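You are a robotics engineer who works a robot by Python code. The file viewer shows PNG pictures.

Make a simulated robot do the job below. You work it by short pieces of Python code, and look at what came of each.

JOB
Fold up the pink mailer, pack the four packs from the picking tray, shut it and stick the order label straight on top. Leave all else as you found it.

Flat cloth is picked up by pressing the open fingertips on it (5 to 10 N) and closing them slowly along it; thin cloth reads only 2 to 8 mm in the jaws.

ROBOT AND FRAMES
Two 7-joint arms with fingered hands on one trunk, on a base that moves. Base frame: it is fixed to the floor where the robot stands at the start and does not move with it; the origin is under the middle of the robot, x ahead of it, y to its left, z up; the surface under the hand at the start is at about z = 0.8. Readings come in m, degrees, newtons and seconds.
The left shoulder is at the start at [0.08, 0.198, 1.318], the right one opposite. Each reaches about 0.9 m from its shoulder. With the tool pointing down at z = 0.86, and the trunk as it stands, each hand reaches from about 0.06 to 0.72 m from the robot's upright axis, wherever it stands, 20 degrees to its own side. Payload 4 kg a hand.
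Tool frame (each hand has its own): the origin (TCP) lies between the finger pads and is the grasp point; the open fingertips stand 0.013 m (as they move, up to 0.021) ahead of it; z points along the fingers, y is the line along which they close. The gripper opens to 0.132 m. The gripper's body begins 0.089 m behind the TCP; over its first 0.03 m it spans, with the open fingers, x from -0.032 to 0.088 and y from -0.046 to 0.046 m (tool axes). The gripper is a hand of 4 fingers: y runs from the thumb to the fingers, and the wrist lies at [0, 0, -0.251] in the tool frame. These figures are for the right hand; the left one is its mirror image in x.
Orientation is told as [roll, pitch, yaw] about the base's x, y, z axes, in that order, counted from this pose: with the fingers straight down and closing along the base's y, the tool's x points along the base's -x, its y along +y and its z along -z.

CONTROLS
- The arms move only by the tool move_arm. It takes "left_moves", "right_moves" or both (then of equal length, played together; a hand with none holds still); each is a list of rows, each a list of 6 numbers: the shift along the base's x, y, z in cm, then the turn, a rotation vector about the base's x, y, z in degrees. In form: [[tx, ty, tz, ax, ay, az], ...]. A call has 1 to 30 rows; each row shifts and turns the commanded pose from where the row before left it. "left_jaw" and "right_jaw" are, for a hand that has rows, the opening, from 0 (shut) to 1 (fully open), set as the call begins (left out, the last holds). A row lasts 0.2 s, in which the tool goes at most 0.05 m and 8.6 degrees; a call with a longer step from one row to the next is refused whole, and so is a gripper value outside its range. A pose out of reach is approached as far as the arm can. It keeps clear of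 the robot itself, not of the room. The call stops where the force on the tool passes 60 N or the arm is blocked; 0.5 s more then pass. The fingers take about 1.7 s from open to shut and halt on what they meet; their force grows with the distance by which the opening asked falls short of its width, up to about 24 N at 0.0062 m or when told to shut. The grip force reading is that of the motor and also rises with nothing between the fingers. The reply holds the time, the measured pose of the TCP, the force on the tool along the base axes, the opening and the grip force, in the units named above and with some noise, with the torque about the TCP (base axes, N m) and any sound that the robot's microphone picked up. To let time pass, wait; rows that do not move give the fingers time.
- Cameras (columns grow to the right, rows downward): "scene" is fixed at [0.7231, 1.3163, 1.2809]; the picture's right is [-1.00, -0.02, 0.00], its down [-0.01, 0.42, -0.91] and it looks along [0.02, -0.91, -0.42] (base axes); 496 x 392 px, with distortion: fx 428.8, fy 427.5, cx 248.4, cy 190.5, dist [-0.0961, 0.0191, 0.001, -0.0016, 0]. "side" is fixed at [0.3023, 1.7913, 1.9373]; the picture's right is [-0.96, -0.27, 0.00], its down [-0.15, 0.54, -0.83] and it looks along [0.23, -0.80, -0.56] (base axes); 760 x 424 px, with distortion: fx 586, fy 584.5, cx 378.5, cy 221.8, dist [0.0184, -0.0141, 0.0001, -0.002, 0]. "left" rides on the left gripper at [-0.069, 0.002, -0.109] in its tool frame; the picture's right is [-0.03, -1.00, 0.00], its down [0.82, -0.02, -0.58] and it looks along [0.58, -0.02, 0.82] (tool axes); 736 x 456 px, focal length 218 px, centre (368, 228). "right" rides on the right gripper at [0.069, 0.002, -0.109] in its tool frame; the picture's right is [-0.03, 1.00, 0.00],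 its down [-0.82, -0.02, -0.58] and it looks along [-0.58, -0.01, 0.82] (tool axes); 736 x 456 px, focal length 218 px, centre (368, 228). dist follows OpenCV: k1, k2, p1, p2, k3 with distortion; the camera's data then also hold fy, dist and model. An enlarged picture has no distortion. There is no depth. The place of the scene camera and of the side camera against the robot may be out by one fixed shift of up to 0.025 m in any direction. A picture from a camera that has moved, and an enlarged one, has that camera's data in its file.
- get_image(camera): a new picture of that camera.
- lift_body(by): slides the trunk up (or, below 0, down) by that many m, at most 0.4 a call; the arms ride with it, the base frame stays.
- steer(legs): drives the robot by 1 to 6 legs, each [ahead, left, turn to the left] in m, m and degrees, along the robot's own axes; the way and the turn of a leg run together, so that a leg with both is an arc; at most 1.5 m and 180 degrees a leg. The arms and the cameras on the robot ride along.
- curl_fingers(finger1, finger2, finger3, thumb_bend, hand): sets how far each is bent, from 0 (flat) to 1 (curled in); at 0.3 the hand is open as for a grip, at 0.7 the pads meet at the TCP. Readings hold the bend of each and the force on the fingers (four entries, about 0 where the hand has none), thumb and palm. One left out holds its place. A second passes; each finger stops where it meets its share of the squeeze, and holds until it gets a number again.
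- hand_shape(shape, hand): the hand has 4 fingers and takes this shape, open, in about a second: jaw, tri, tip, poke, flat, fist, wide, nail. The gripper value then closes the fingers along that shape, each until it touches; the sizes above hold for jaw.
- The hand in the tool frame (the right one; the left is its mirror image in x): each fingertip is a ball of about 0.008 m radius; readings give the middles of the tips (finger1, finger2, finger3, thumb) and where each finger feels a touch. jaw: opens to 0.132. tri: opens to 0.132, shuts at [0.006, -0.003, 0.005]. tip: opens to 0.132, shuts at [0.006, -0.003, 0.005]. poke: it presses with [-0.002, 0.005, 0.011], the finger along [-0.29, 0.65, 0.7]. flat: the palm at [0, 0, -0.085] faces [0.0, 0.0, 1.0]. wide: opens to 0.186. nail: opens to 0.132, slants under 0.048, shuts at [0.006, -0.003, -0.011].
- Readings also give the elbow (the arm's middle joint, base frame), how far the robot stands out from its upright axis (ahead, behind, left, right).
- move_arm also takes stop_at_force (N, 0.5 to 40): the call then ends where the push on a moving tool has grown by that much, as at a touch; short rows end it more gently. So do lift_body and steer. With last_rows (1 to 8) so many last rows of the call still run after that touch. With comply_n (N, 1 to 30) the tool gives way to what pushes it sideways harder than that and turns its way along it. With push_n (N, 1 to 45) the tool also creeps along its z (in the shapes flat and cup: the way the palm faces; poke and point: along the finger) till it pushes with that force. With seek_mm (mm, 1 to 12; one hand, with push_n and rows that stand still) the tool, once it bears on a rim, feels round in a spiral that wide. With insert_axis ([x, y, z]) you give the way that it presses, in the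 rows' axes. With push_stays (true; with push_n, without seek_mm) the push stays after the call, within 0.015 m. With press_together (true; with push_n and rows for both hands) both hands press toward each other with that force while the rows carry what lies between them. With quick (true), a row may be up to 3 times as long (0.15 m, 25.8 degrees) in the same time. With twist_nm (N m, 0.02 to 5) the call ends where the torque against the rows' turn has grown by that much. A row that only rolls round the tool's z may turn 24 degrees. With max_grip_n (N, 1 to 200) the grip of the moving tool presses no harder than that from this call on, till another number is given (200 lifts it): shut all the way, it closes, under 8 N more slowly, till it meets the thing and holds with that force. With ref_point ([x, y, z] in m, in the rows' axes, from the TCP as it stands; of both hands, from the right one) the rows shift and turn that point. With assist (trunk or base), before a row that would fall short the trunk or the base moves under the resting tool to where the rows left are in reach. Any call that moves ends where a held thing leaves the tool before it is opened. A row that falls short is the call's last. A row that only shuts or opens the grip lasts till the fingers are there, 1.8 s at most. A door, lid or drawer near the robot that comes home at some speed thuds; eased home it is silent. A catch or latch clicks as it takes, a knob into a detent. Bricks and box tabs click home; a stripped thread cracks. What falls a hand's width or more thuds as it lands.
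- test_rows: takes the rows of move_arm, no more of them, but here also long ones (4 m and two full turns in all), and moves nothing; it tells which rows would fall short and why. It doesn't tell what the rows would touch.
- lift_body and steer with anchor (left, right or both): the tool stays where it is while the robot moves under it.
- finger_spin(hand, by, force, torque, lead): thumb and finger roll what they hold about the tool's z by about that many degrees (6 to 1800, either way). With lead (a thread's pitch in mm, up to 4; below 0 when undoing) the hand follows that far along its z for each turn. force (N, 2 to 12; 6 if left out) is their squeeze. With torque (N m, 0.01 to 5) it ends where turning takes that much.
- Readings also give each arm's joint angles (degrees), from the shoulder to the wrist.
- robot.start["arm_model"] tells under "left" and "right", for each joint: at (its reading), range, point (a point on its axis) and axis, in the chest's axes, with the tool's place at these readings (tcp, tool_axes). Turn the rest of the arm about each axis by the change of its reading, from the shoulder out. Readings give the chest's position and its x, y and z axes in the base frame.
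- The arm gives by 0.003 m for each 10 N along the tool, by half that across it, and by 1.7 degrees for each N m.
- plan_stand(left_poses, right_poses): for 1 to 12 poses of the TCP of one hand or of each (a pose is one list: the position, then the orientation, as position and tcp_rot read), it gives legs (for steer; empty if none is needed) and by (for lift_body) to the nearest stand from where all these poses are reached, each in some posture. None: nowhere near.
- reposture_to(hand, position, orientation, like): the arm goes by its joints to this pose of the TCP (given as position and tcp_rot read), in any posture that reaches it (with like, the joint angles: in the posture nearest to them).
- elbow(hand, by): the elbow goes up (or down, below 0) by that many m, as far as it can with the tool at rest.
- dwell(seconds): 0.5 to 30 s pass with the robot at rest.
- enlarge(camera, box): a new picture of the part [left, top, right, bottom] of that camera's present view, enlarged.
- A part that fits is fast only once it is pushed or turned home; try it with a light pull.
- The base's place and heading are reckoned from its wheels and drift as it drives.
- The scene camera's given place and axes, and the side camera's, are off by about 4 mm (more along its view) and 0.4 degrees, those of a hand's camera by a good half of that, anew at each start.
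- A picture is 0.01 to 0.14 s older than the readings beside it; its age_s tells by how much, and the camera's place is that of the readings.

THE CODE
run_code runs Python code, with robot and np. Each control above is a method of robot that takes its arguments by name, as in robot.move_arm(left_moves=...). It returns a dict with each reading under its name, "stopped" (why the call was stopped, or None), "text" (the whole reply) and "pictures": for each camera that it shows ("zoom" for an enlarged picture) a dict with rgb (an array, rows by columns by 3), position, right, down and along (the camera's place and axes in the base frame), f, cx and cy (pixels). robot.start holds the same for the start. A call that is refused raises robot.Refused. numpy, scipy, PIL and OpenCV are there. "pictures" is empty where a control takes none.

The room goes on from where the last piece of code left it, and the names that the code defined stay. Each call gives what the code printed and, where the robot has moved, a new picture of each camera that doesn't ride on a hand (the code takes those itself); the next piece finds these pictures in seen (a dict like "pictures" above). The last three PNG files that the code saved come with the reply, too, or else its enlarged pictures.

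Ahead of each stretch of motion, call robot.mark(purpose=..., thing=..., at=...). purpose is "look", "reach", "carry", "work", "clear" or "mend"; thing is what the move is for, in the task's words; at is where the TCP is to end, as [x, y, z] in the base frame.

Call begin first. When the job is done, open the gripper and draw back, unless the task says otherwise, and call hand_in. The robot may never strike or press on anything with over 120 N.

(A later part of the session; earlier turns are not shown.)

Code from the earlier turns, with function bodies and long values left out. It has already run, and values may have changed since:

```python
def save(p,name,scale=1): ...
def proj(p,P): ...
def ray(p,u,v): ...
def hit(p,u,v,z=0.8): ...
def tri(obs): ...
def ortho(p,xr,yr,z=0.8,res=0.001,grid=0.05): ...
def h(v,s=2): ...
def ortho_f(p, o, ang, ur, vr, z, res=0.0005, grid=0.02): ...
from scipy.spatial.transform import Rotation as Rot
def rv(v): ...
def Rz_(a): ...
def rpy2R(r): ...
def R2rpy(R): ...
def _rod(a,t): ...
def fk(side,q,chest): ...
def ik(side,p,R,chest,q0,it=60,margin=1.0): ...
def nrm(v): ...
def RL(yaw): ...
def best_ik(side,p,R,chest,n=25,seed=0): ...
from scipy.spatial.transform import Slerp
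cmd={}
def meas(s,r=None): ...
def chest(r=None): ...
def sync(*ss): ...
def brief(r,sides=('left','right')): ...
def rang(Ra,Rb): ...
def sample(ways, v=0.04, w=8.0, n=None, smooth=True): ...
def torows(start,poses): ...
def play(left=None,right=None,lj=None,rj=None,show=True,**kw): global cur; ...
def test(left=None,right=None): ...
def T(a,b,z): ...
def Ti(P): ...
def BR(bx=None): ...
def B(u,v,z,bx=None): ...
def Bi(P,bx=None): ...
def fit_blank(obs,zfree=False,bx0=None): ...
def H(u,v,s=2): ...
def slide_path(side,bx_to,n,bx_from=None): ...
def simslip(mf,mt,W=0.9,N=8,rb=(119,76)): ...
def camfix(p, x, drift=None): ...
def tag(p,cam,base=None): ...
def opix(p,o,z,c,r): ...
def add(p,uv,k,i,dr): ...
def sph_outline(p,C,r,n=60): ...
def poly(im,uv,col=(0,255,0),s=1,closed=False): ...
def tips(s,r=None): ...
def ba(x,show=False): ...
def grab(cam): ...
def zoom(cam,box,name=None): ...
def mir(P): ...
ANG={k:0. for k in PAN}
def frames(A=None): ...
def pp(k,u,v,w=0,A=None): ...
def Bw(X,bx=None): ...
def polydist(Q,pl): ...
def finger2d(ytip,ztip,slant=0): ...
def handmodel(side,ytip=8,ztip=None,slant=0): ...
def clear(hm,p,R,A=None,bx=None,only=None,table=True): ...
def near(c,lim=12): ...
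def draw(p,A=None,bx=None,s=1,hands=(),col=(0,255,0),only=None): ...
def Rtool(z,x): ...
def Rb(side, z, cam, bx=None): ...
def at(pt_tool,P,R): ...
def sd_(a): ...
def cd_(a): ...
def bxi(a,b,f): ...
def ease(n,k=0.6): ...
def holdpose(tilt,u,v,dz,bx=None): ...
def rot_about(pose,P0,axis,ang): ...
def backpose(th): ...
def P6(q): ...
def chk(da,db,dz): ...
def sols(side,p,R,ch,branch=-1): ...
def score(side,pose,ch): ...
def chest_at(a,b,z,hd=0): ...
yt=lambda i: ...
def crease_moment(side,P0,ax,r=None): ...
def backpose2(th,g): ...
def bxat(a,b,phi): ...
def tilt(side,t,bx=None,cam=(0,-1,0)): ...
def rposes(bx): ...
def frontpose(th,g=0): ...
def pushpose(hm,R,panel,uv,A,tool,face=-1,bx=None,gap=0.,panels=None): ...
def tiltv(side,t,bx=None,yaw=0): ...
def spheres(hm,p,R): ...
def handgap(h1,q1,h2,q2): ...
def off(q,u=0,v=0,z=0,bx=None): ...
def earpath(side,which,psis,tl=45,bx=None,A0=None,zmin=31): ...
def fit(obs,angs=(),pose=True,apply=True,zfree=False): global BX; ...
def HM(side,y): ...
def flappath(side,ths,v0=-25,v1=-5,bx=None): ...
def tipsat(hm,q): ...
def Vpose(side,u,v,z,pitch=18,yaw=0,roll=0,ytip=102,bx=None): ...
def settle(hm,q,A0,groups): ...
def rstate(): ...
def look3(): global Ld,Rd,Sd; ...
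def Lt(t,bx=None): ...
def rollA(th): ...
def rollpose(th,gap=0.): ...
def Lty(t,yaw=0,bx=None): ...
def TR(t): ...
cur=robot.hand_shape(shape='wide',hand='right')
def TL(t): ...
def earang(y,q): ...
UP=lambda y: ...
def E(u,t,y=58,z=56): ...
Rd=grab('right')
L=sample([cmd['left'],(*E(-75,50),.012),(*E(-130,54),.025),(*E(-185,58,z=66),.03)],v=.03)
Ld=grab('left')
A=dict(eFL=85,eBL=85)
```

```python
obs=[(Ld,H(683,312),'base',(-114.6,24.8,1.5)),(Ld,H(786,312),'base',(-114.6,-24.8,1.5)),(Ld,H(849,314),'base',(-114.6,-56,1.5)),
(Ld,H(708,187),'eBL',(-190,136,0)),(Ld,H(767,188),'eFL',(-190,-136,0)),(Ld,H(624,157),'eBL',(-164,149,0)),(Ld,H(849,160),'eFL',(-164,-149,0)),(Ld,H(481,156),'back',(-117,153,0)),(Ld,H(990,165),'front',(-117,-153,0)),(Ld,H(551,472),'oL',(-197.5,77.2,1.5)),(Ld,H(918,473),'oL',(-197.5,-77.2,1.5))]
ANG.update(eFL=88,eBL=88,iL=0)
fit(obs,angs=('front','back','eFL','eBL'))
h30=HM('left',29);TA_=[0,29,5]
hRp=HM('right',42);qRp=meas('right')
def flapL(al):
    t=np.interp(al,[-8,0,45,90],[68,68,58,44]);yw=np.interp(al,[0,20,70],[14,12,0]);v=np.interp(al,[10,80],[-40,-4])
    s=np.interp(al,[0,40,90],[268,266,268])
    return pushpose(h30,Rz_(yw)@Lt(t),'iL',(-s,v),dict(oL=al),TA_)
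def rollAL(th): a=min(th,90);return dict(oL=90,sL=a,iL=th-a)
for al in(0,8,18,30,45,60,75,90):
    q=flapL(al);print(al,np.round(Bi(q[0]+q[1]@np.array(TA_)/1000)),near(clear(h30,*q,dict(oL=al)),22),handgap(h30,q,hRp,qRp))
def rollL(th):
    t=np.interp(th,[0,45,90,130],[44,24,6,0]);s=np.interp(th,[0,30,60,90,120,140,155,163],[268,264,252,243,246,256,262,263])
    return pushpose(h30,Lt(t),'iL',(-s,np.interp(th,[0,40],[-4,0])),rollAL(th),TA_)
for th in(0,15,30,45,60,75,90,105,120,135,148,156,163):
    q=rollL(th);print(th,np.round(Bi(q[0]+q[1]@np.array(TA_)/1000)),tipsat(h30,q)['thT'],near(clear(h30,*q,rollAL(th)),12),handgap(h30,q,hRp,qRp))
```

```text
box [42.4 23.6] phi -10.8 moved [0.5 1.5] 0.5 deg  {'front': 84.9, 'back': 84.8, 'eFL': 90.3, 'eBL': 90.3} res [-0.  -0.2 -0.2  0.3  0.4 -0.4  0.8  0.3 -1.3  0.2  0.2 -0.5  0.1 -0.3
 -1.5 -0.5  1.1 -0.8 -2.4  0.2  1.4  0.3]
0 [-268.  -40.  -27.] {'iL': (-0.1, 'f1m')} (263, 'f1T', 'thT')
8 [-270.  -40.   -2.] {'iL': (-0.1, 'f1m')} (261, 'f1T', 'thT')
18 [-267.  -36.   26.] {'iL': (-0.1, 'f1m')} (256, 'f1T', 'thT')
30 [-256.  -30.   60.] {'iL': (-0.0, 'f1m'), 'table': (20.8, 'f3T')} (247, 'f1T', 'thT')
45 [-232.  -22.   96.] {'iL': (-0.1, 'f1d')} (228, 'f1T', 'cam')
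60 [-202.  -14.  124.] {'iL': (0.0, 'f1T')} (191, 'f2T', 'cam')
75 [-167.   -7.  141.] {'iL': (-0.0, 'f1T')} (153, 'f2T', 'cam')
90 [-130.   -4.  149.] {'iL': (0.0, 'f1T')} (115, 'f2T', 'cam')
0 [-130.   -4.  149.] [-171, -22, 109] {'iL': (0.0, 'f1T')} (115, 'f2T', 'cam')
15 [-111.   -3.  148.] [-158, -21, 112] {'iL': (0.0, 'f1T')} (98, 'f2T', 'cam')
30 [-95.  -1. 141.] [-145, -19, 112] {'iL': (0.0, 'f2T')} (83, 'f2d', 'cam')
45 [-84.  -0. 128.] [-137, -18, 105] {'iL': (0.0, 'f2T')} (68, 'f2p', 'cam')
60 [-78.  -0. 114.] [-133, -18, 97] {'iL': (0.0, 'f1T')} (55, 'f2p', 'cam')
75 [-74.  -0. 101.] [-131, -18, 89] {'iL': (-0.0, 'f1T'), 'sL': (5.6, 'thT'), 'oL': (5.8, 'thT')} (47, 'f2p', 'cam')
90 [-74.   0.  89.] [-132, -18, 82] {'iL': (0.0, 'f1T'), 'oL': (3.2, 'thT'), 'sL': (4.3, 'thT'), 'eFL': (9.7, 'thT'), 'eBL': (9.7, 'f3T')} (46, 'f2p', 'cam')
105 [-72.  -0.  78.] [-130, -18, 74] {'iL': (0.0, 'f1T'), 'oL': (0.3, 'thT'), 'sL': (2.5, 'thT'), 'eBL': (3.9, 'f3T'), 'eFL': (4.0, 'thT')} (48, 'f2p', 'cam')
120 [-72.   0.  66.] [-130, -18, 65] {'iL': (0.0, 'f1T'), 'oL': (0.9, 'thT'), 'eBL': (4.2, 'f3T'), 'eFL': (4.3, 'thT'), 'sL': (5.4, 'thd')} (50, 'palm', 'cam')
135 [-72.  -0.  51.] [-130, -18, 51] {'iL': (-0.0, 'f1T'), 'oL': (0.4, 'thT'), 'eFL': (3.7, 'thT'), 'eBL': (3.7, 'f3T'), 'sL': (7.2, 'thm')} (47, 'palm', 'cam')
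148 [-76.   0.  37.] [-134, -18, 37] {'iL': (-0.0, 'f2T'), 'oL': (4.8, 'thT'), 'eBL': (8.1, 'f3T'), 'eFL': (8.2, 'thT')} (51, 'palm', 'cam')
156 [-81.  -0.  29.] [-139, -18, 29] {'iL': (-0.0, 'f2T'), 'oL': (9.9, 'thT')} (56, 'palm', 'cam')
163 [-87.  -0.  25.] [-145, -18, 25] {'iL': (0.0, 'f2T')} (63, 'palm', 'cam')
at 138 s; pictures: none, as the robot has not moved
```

```python
h35=HM('left',35);TA_=[0,35,5]
def flapL(al):
    t=np.interp(al,[-8,0,45,90],[76,76,60,44]);yw=np.interp(al,[0,20,70],[14,12,0]);v=np.interp(al,[10,80],[-42,-4])
    s=np.interp(al,[0,30,90],[272,267,268])
    return pushpose(h35,Rz_(yw)@Lt(t),'iL',(-s,v),dict(oL=al),TA_)
def rollL(th):
    t=np.interp(th,[0,45,90,130],[44,24,6,0]);s=np.interp(th,[0,30,60,90,120,140,155,163],[268,264,254,247,250,258,265,267])
    return pushpose(h35,Lt(t),'iL',(-s,np.interp(th,[0,40],[-4,0])),rollAL(th),TA_)
als=[0,6,14,24,35,46,57,68,79,88];FL=[flapL(a) for a in als]
for al,q in zip(als,FL): print(al,np.round(Bi(q[0]+q[1]@np.array(TA_)/1000)),near(clear(h35,*q,dict(oL=al)),25))
thl=[10,22,35,50,65,80,95,110,125,140,152,160];RL_=[rollL(t) for t in thl]
for th,q in zip(thl,RL_): print(th,np.round(Bi(q[0]+q[1]@np.array(TA_)/1000)),tipsat(h35,q)['thT'],near(clear(h35,*q,rollAL(th)),12),handgap(h35,q,hRp,qRp))
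under=off(FL[0],z=-7)
out=off(under,u=-30,v=-8,z=2)
mid=(B(-300,-48,35),Slerp([0,1],Rot.from_matrix([cmd['left'][1],out[1]]))(0.72).as_matrix())
app=sample([cmd['left'],mid,out,(*under,.02)],v=.03,w=8.3)
for q in app: print(np.round(Bi(q[0])),near(clear(h35,*q),22))
test(left=app);test(left=app[::3]+FL+RL_)
```

```text
0 [-272.  -42.  -16.] {'iL': (-0.1, 'f1d')}
6 [-272.  -42.    1.] {'iL': (-0.1, 'f1d')}
14 [-269.  -40.   22.] {'iL': (-0.0, 'f1d')}
24 [-261.  -34.   48.] {'iL': (-0.0, 'f1m')}
35 [-248.  -28.   75.] {'iL': (-0.0, 'f1d'), 'table': (20.2, 'f3T')}
46 [-230.  -22.  100.] {'iL': (0.0, 'f1T')}
57 [-209.  -16.  120.] {'iL': (-0.0, 'f1T')}
68 [-184.  -11.  135.] {'iL': (-0.1, 'f1T')}
79 [-158.   -5.  145.] {'iL': (-0.0, 'f1T')}
88 [-135.   -4.  149.] {'iL': (0.0, 'f1T')}
10 [-117.   -3.  149.] [-171, -21, 104] {'iL': (-0.0, 'f2T')} (103, 'f2T', 'cam')
22 [-103.   -2.  145.] [-161, -20, 106] {'iL': (0.0, 'f1T')} (90, 'f2T', 'cam')
35 [-91.  -1. 138.] [-152, -18, 104] {'iL': (-0.0, 'f2T')} (80, 'f2d', 'cam')
50 [-80.   0. 125.] [-145, -18, 99] {'iL': (-0.0, 'f1T')} (66, 'f2p', 'cam')
65 [-74.  -0. 111.] [-141, -18, 92] {'iL': (-0.0, 'f1T')} (53, 'f2p', 'cam')
80 [-71.  -0.  97.] [-140, -18, 85] {'iL': (-0.0, 'f1T'), 'oL': (11.1, 'f3T'), 'sL': (11.9, 'f3T')} (46, 'f2p', 'cam')
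95 [-69.  -0.  85.] [-139, -18, 78] {'iL': (0.0, 'f1T'), 'oL': (9.5, 'thT'), 'sL': (11.0, 'thT')} (46, 'f2p', 'cam')
110 [-68.  -0.  72.] [-138, -18, 69] {'iL': (-0.0, 'f1T'), 'oL': (8.4, 'thT'), 'sL': (11.4, 'thd'), 'eBL': (11.7, 'f3T'), 'eFL': (11.8, 'thT')} (49, 'f2p', 'cam')
125 [-69.  -0.  59.] [-139, -18, 58] {'iL': (-0.0, 'f2T'), 'oL': (9.3, 'thT')} (51, 'palm', 'cam')
140 [-72.  -0.  44.] [-142, -18, 44] {'iL': (-0.0, 'f2T')} (53, 'palm', 'cam')
152 [-77.  -0.  31.] [-147, -18, 31] {'iL': (-0.0, 'f1T')} (58, 'palm', 'cam')
160 [-83.   0.  23.] [-153, -18, 23] {'iL': (-0.0, 'f2T')} (65, 'palm', 'cam')
[-217.   -9.   53.] {'iL': (19.8, 'f3T')}
[-233.  -17.   52.] {'iL': (15.1, 'f3T')}
[-247.  -24.   51.] {'iL': (10.2, 'f3T')}
[-261.  -30.   49.] {'iL': (5.4, 'f3T')}
[-273.  -36.   47.] {'iL': (0.5, 'f3T')}
[-283.  -41.   44.] {'iL': (2.9, 'f3T')}
[-292.  -45.   40.] {'iL': (11.3, 'f3T')}
[-299.  -48.   35.] {'iL': (12.0, 'thT')}
[-306.  -50.   16.] {'iL': (19.7, 'thT')}
[-311.  -52.  -21.] {'iL': (7.8, 'f1T')}
[-315.  -53.  -50.] {'iL': (16.6, 'f1T')}
[-308.  -51.  -55.] {'iL': (16.7, 'f1T')}
[-285.  -45.  -55.] {'iL': (5.5, 'f1m')}
every row is in reach
left fingertips at the last pose, as now bent (base frame): [[0.372, 0.574, 0.771], [0.408, 0.579, 0.77], [0.406, 0.592, 0.718], [0.369, 0.588, 0.71]]
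every row is in reach
left fingertips at the last pose, as now bent (base frame): [[0.394, 0.391, 0.825], [0.43, 0.388, 0.825], [0.436, 0.442, 0.825], [0.4, 0.453, 0.824]]
at 138 s; pictures: scene, side
```

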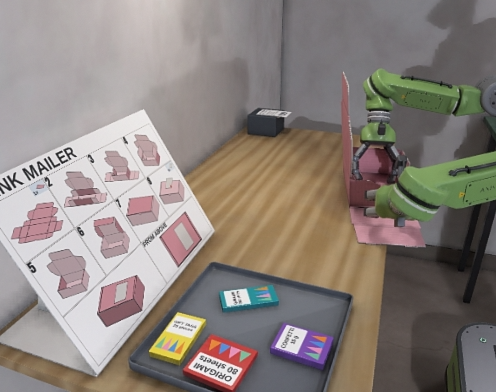

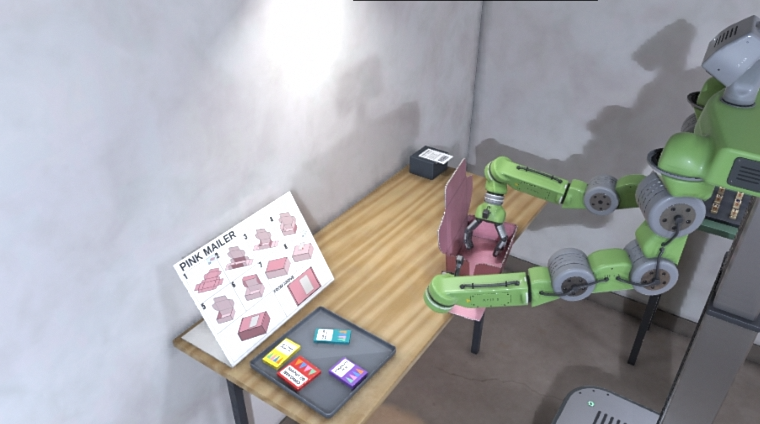

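```python
out=off(under,u=-38,v=-8,z=4)
sl=Slerp([0,1],Rot.from_matrix([cmd['left'][1],out[1]]))
app=sample([cmd['left'],(B(-268,-25,63),sl(0.4).as_matrix()),(B(-314,-50,36),sl(0.72).as_matrix()),out,(*under,.02)],v=.03,w=8.3)
cl=[min(v[0] for v in clear(h35,*q).values()) for q in app];print(cl)
r=test(left=app)
if min(cl[:-1])>9 and 'every row' in r['text']:
    robot.mark(purpose='reach',thing='left side flap of the pink mailer',at=[float(x) for x in under[0]])
    play(left=app,lj=0.315);print([np.round(Bi(t),1) for t in tips('left')],cur['left_fingertips'])
    Ld=grab('left');save(draw(Ld,s=2,only=['iL','oL','eBL','eFL'],hands=('left',)),'c.png')
    Sd=zoom('scene',[330,170,460,280]);save(draw(Sd,s=2,only=['iL','oL'],hands=('left',)),'b.png')
```

```text
[25.2, 24.0, 21.6, 18.9, 15.8, 17.8, 25.1, 25.9, 32.7, 14.9, 24.1, 17.4, 5.5]
every row is in reach
left fingertips at the last pose, as now bent (base frame): [[0.372, 0.574, 0.771], [0.408, 0.579, 0.77], [0.406, 0.592, 0.718], [0.37, 0.588, 0.711]]
t=141.5 stopped=None
 left p=[0.3912, 0.587, 0.7449] rot=[76.1, 0.1, -172.5] F=[-0.5, 0.0, -0.5] M=[0.0, -0.05, -0.02] gap=0.059 fingerF=[0.1, 0.0, 0.0, 0.0, 0.0, 0.0] q=[48, 19, 15, 25, 110, -126, -83]
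  right_touch: [None, [-0.0226, 0.0441, 0.0142], [-0.0227, -0.0433, 0.0133], None]
  left joints allow a turn about the tool's z of: [90.0, -260.0]
  err left [ 2.4 -0.2  0.8] mm 0.1 deg
[array([-267.3,  -56.6,  -19.4]), array([-275.9,  -21.9,  -20.2]), array([-293.3,  -26.5,  -92.2]), array([-283.6,  -62.8,  -91.5])] [[-0.0176, 0.0375, 0.005], [0.0181, 0.0367, 0.0052], [0.0177, -0.0375, 0.0051], [-0.0198, -0.0366, 0.0055]]
at 142 s; pictures: scene, side, c.png, b.png
```

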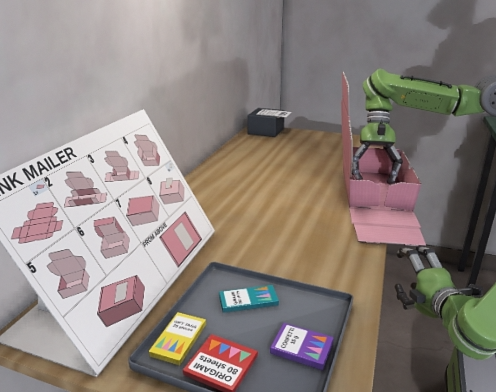

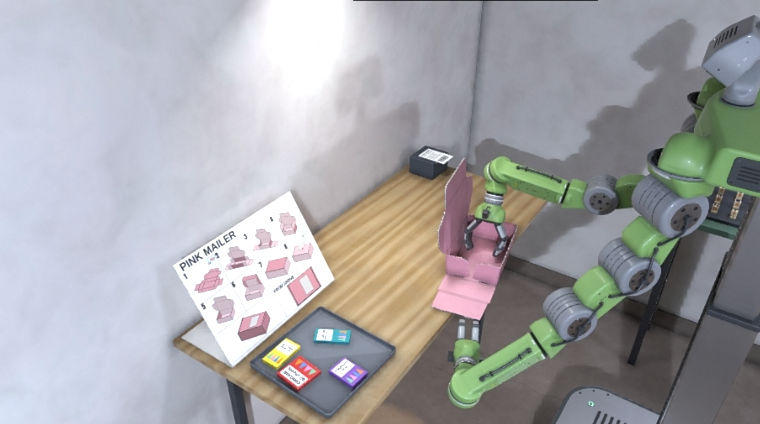

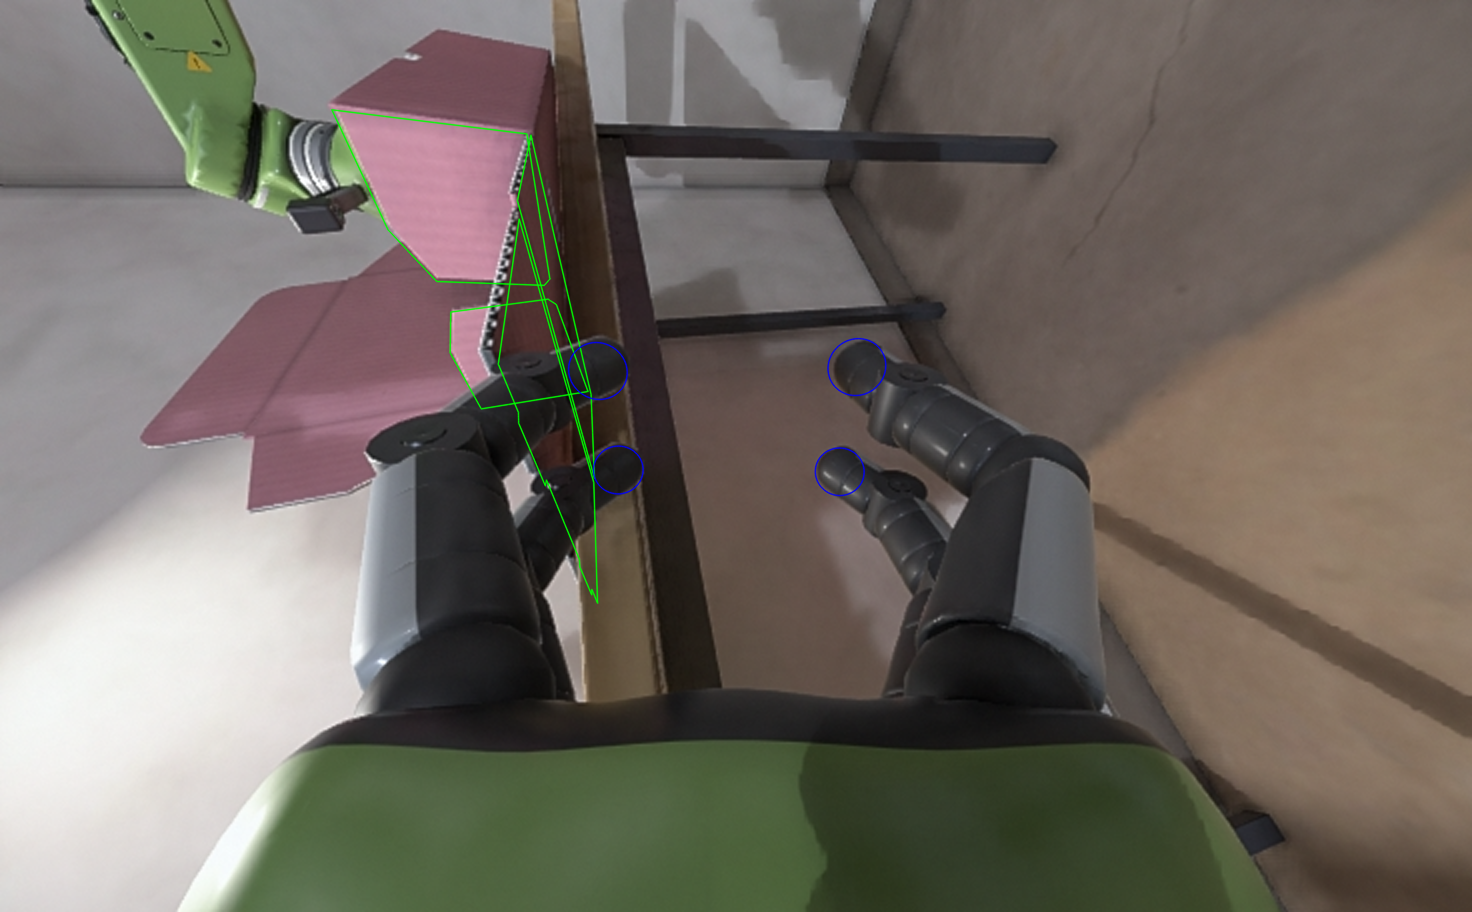

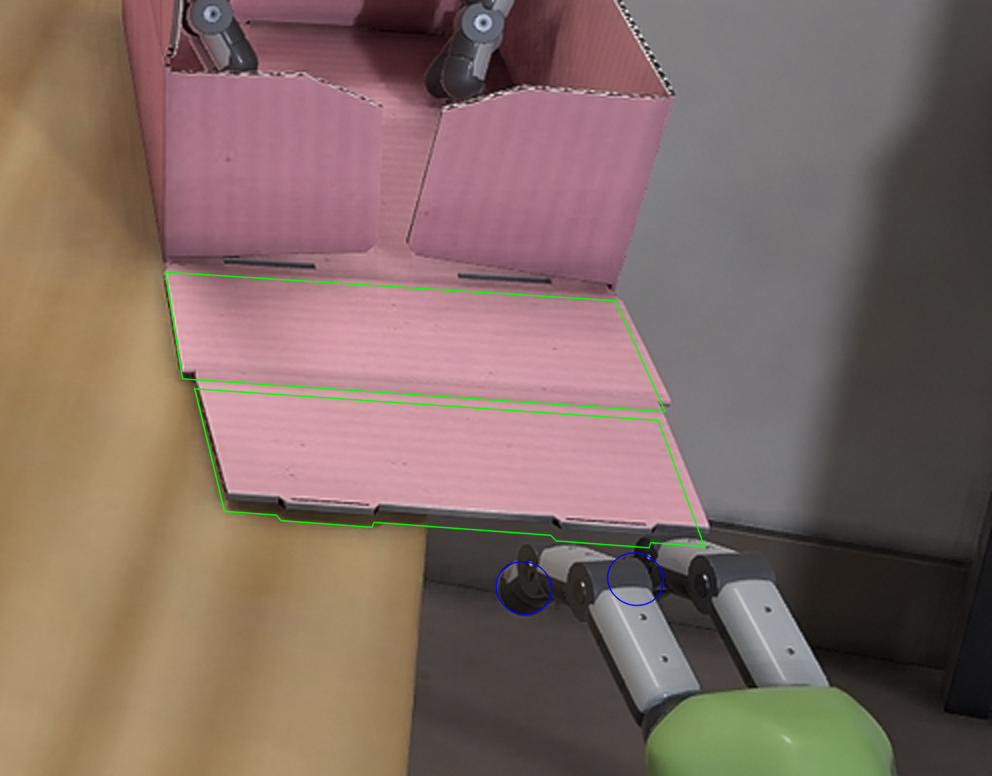

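```python
robot.mark(purpose='work',thing='left side flap of the pink mailer',at=[float(x) for x in FL[-1][0]])
play(left=[off(FL[0],z=2)]+FL[1:]);print([np.round(Bi(t),1) for t in tips('left')]);rstate()
Ld=grab('left');A=dict(oL=88);save(draw(Ld,A,s=2,only=['iL','oL','front'],hands=('left',)),'c.png')
Sd=zoom('scene',[320,110,450,230]);save(draw(Sd,A,s=2,only=['iL','oL'],hands=('left',)),'b.png')
Rd=grab('right');save(Rd,'a.png')
```

```text
t=144.2 stopped=None
 left p=[0.4169, 0.4618, 0.925] rot=[44.6, 0.2, 173.5] F=[-0.5, 0.0, -0.1] M=[-0.01, 0.0, -0.01] gap=0.059 fingerF=[0.3, 0.4, 0.0, 0.0, 0.0, 0.0] q=[20, -8, 64, 52, 101, -140, -29]
  left_touch: [None, [0.0189, 0.0422, 0.0113], None, None]
  right_touch: [None, [-0.0231, 0.045, 0.0139], [-0.0225, -0.0448, 0.0134], None]
  left joints allow a turn about the tool's z of: [170.0, -220.0]
  err left [ 1.   0.4 -2.5] mm 0.2 deg
[array([-133.3,  -20.7,  148.2]), array([-133.8,   15. ,  147.6]), array([-186.7,   14.8,   95.6]), array([-185.7,  -22.7,   95.8])]
[array([ 9.7, 42.9, 31.2]), array([43. , 42.3, 15.4]), array([ 41.7, -42. ,  16. ]), array([  7.8, -40.9,  31.9])] [0.49, 0.49, 0.49, 0.49] F box [ 2.6 -2.3 19.4] left [ 0.1 -0.5 -0.1]
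touch [None, array([43.6, 45.4,  5.6]), array([ 42.2, -44.4,   6.3]), None]
at 144 s; pictures: scene, side, c.png, b.png, a.png
```

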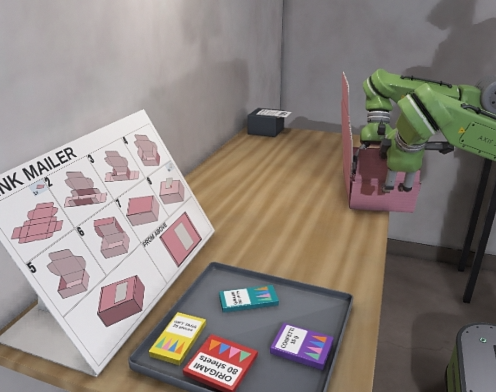

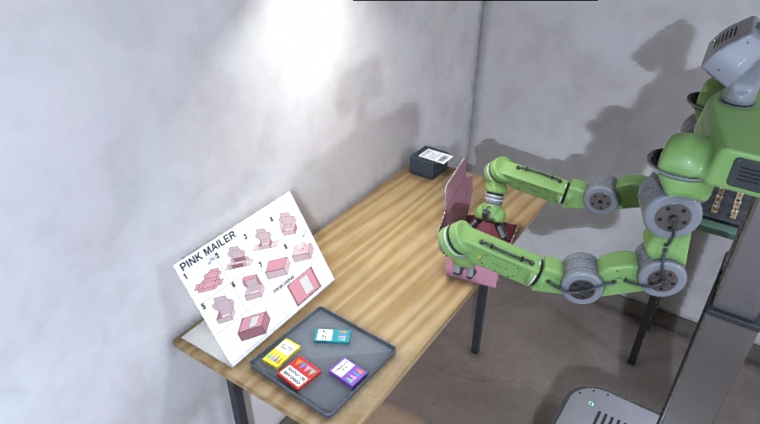

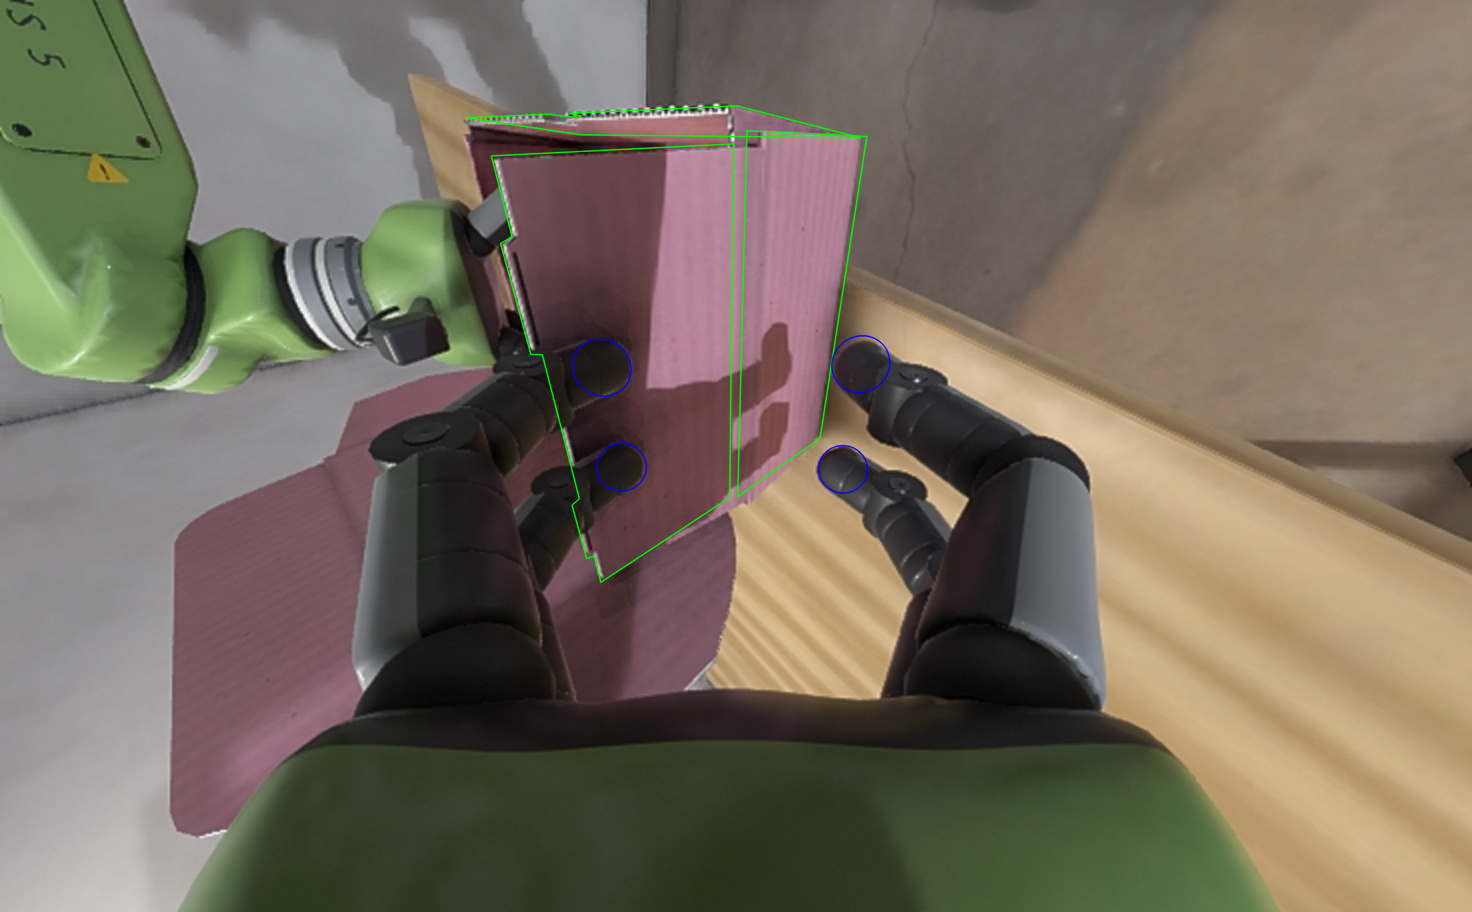

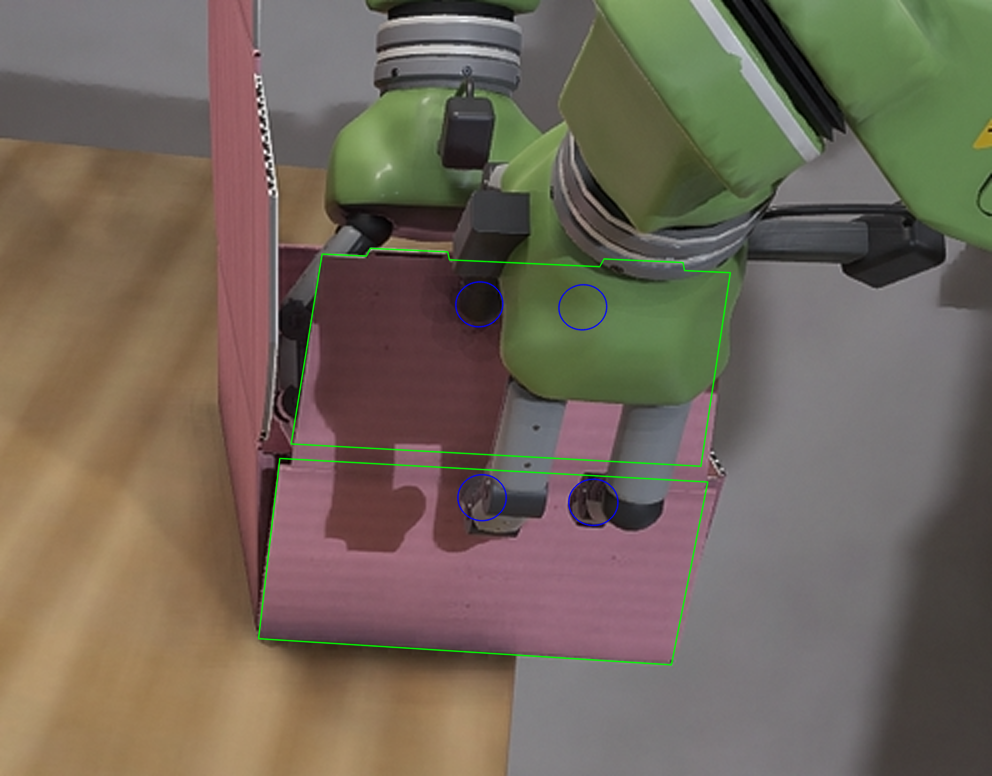

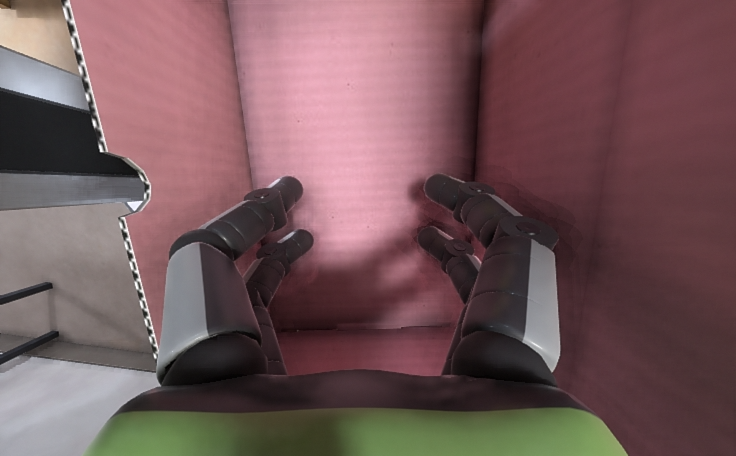

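```python
robot.mark(purpose='work',thing='left inner wall of the pink mailer',at=[float(x) for x in RL_[-2][0]])
play(left=[rollL(0)]+[off(q,u=-1.5) for q in RL_[:-1]]);print([np.round(Bi(t),1) for t in tips('left')]);rstate()
Ld=grab('left');A=rollAL(152);save(draw(Ld,A,s=2,only=['iL','oL','front'],hands=('left',)),'c.png')
Sd=zoom('scene',[320,110,450,230]);save(draw(Sd,A,s=2,only=['iL','oL'],hands=('left',)),'b.png')
Rd=grab('right');save(draw(Rd,A,only=['iL']),'a.png')
```

```text
t=147.0 stopped=None
 left p=[0.4155, 0.4107, 0.8383] rot=[0.2, 0.1, 173.2] F=[-0.8, -2.4, 1.7] M=[-0.05, 0.01, -0.03] gap=0.059 fingerF=[1.2, 0.8, 0.0, 0.0, 0.0, 0.0] q=[-8, 2, 51, 54, 51, -136, -20]
  left_touch: [[-0.0194, 0.0325, 0.0092], [0.0189, 0.031, 0.0095], None, None]
  right_touch: [None, [-0.0227, 0.0446, 0.0139], [-0.0231, -0.0446, 0.0137], None]
  left joints allow a turn about the tool's z of: [160.0, -200.0]
  err left [ 1.3 -1.3  3.2] mm 0.4 deg
[array([-74.7, -16.7,  33. ]), array([-74.5,  19.5,  32.9]), array([-150. ,   19.3,   33.6]), array([-149.3,  -18.2,   33.1])]
[array([10. , 42.7, 31.3]), array([43.2, 42. , 15.5]), array([ 41.6, -41.3,  15.5]), array([  7.6, -41.1,  31.8])] [0.49, 0.49, 0.49, 0.49] F box [-0.2 -1.9 20.1] left [ 2.5 -0.5  1.7]
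touch [None, array([43.4, 44.7,  5.9]), array([ 42.4, -44.5,   5.6]), None]
at 147 s; pictures: scene, side, c.png, b.png, a.png
```

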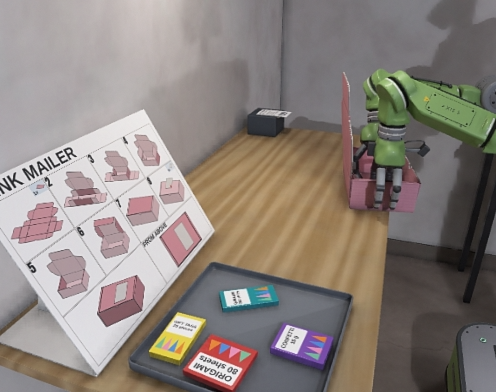

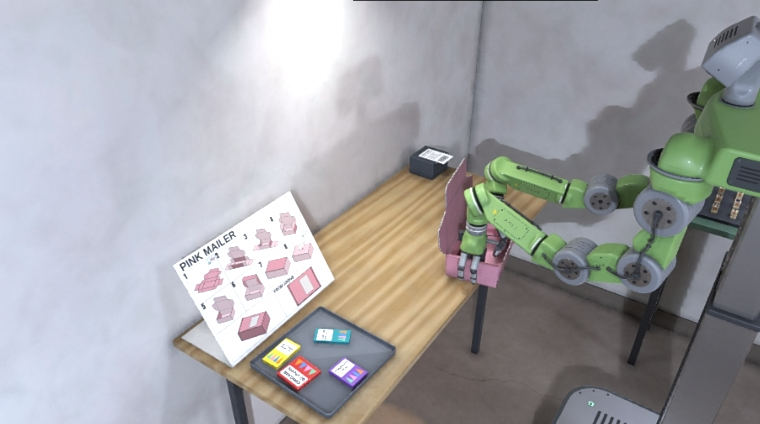

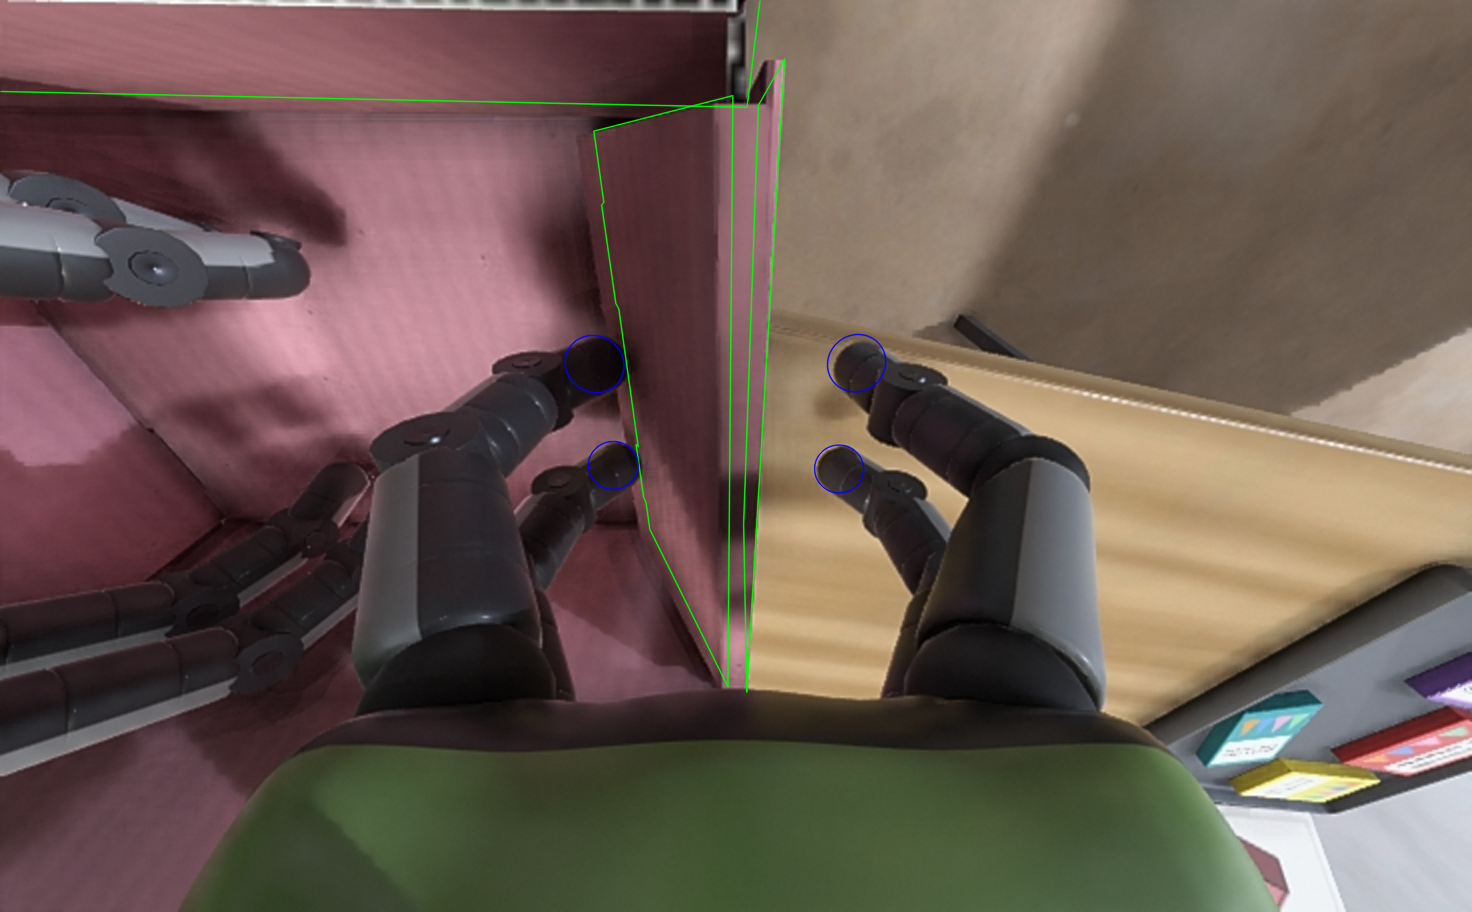

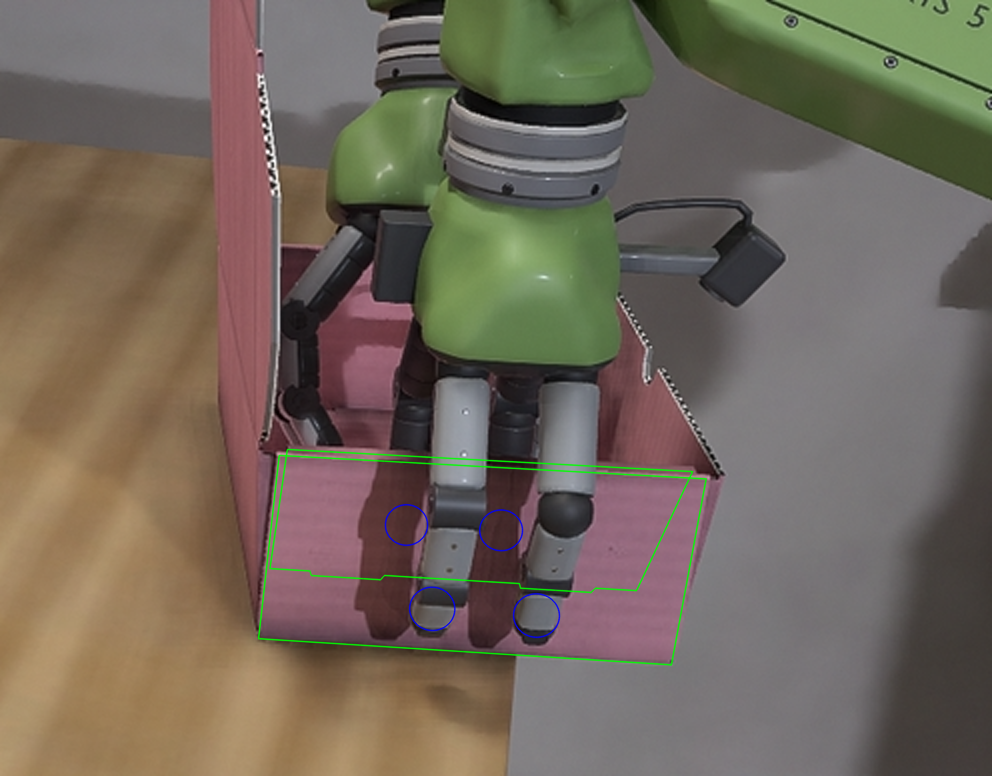

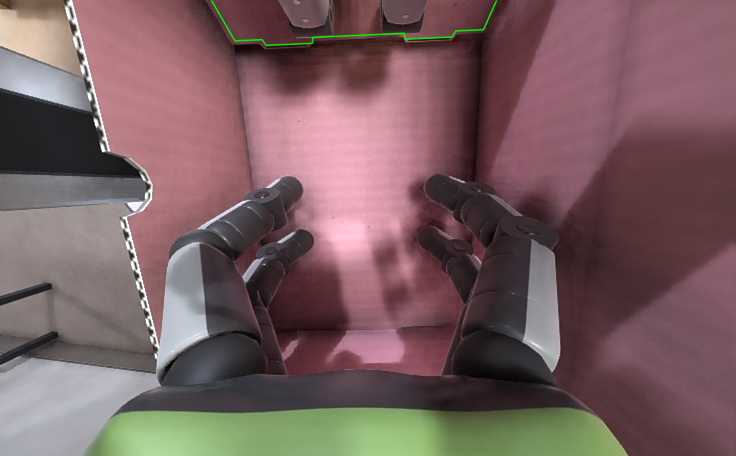

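```python
def S_(u,z): return at([0,0,5],B(u,0,z),Lt(0))
L=[S_(-116,26),S_(-118,22),S_(-118.5,22),S_(-118.5,23),S_(-118.5,24),S_(-118.5,25)]
robot.mark(purpose='work',thing='left inner wall of the pink mailer',at=[float(x) for x in L[-1][0]])
play(left=L,lj=0.0);print([np.round(Bi(t),1) for t in tips('left')]);rstate()
Ld=grab('left');A=rollAL(180);save(draw(Ld,A,s=2,only=['iL','oL','front'],hands=('left',)),'c.png')
z1=zoom('right',[200,0,540,100],'a.png')
```

```text
t=149.4 stopped=None
 left p=[0.4165, 0.4169, 0.8294] rot=[0.0, 0.2, 173.3] F=[0.6, 0.7, 2.1] M=[-0.01, -0.01, 0.01] gap=0.020 fingerF=[0.7, 0.9, 1.1, 0.1, 0.5, 0.1] q=[-8, 1, 50, 54, 50, -134, -21]
  left_touch: [[-0.0183, 0.0364, 0.0074], [0.0178, 0.0366, 0.0097], [0.0186, -0.0011, 0.0058], [-0.0191, 0.0001, 0.0053]]
  right_touch: [None, [-0.0226, 0.0439, 0.0136], [-0.024, -0.0436, 0.0139], None]
  left joints allow a turn about the tool's z of: [160.0, -200.0]
  err left [ 1.7  0.2 -0.1] mm 0.3 deg
[array([-76.7, -16.5,  25.5]), array([-77.4,  19.7,  23.8]), array([-126.1,   19.9,   23.8]), array([-127. ,  -16.8,   23.8])]
[array([ 9.8, 42.6, 31.3]), array([43. , 42. , 15.5]), array([ 41.7, -41.3,  15.7]), array([  7.7, -41.2,  32.1])] [0.49, 0.49, 0.49, 0.49] F box [ 1.3 -2.1 19.6] left [-0.8  0.5  2.1]
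touch [None, array([43.3, 44. ,  6.2]), array([ 43.3, -43.5,   5.3]), None]
at 149 s; pictures: scene, side, c.png, a.png
```

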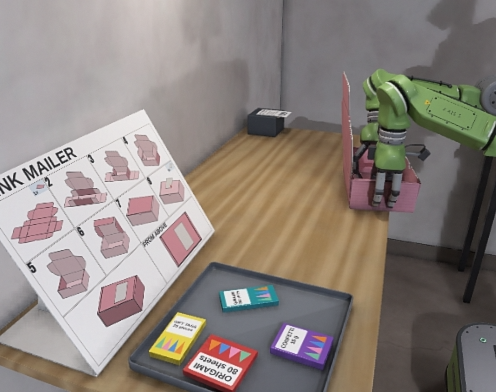

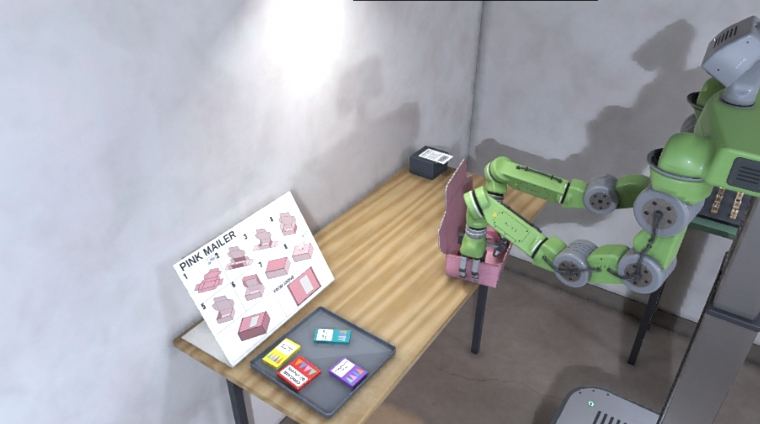

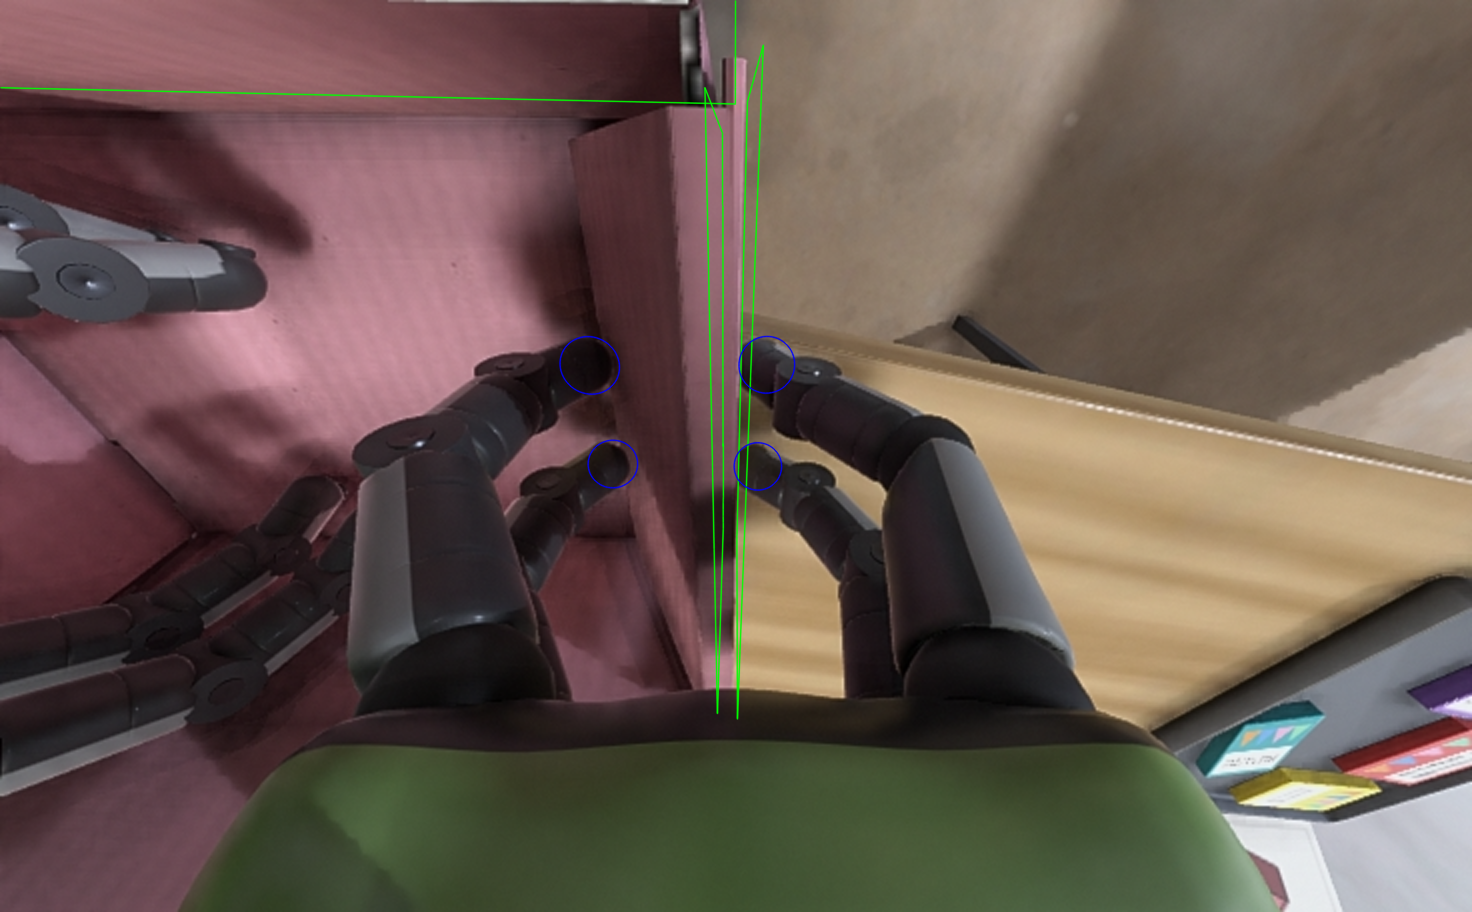

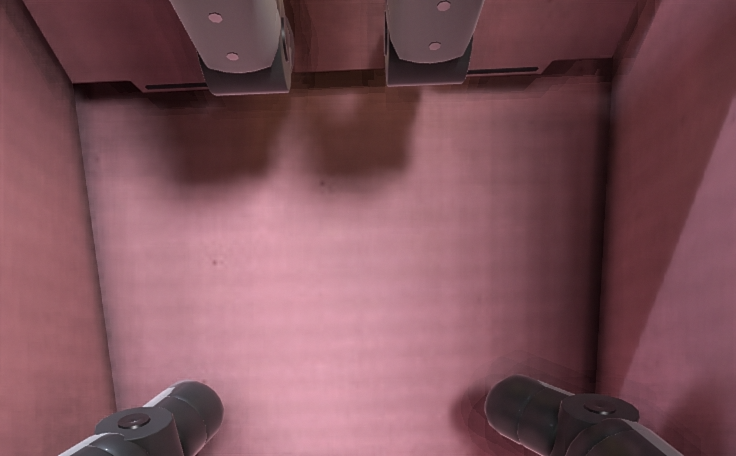

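```python
r=robot.get_image(camera='left');print(r['text'][:1500])
```

```text
taken
at 149 s; pictures: none, as the robot has not moved
```

```python
print(cur['left_finger_force'],cur['left_bend'])
cur=robot.dwell(seconds=0.6);brief(cur,['left']);print(cur['left_finger_force'],cur['left_bend'],[np.round(Bi(t),1) for t in tips('left')])
```

```text
8.3 [0.49, 0.49, 0.7, 0.7]
t=150.0 stopped=None
 left p=[0.4162, 0.4204, 0.8259] rot=[-0.3, -0.1, 173.4] F=[1.9, 9.6, 0.9] M=[0.04, -0.05, 0.09] gap=0.011 fingerF=[12.2, 12.2, 18.9, 0.0, 15.8, 0.0] q=[-8, 1, 50, 54, 50, -134, -21]
  left_mean force: [1.28, 5.68, -0.02]
  left_touch: [[-0.0183, 0.016, 0.0017], [0.0187, 0.0163, 0.0022], [0.0182, 0.0061, 0.0022], [-0.0189, 0.0062, 0.001]]
  right_mean force: [-2.64, -2.96, 20.02]
  right_touch: [None, [-0.0233, 0.0426, 0.014], [-0.0234, -0.0432, 0.0138], None]
24.3 [0.63, 0.63, 0.74, 0.75] [array([-101.5,  -16.9,   24.3]), array([-101.1,   18.9,   24.7]), array([-120.7,   19.2,   24.3]), array([-121.1,  -18.2,   26. ])]
at 150 s; pictures: scene, side
```

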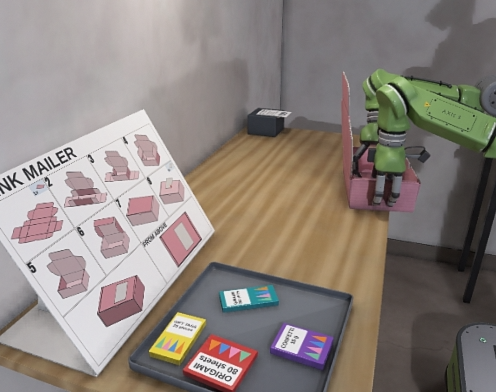

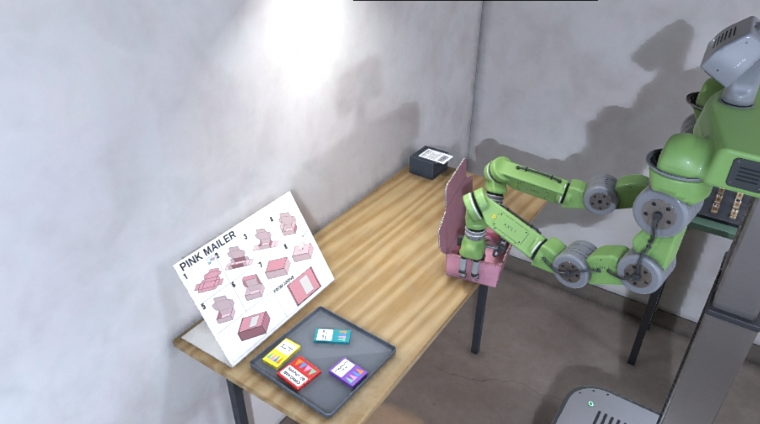

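```python
Ld=grab('left');A=rollAL(180);save(draw(Ld,A,s=2,only=['iL','oL','front'],hands=('left',)),'c.png')
z1=zoom('left',[300,20,420,200],'a.png')
Sd=zoom('scene',[340,160,430,225]);save(draw(Sd,A,s=2,only=['oL'],hands=('left',)),'b.png')
```

```text
at 150 s; pictures: c.png, a.png, b.png
```

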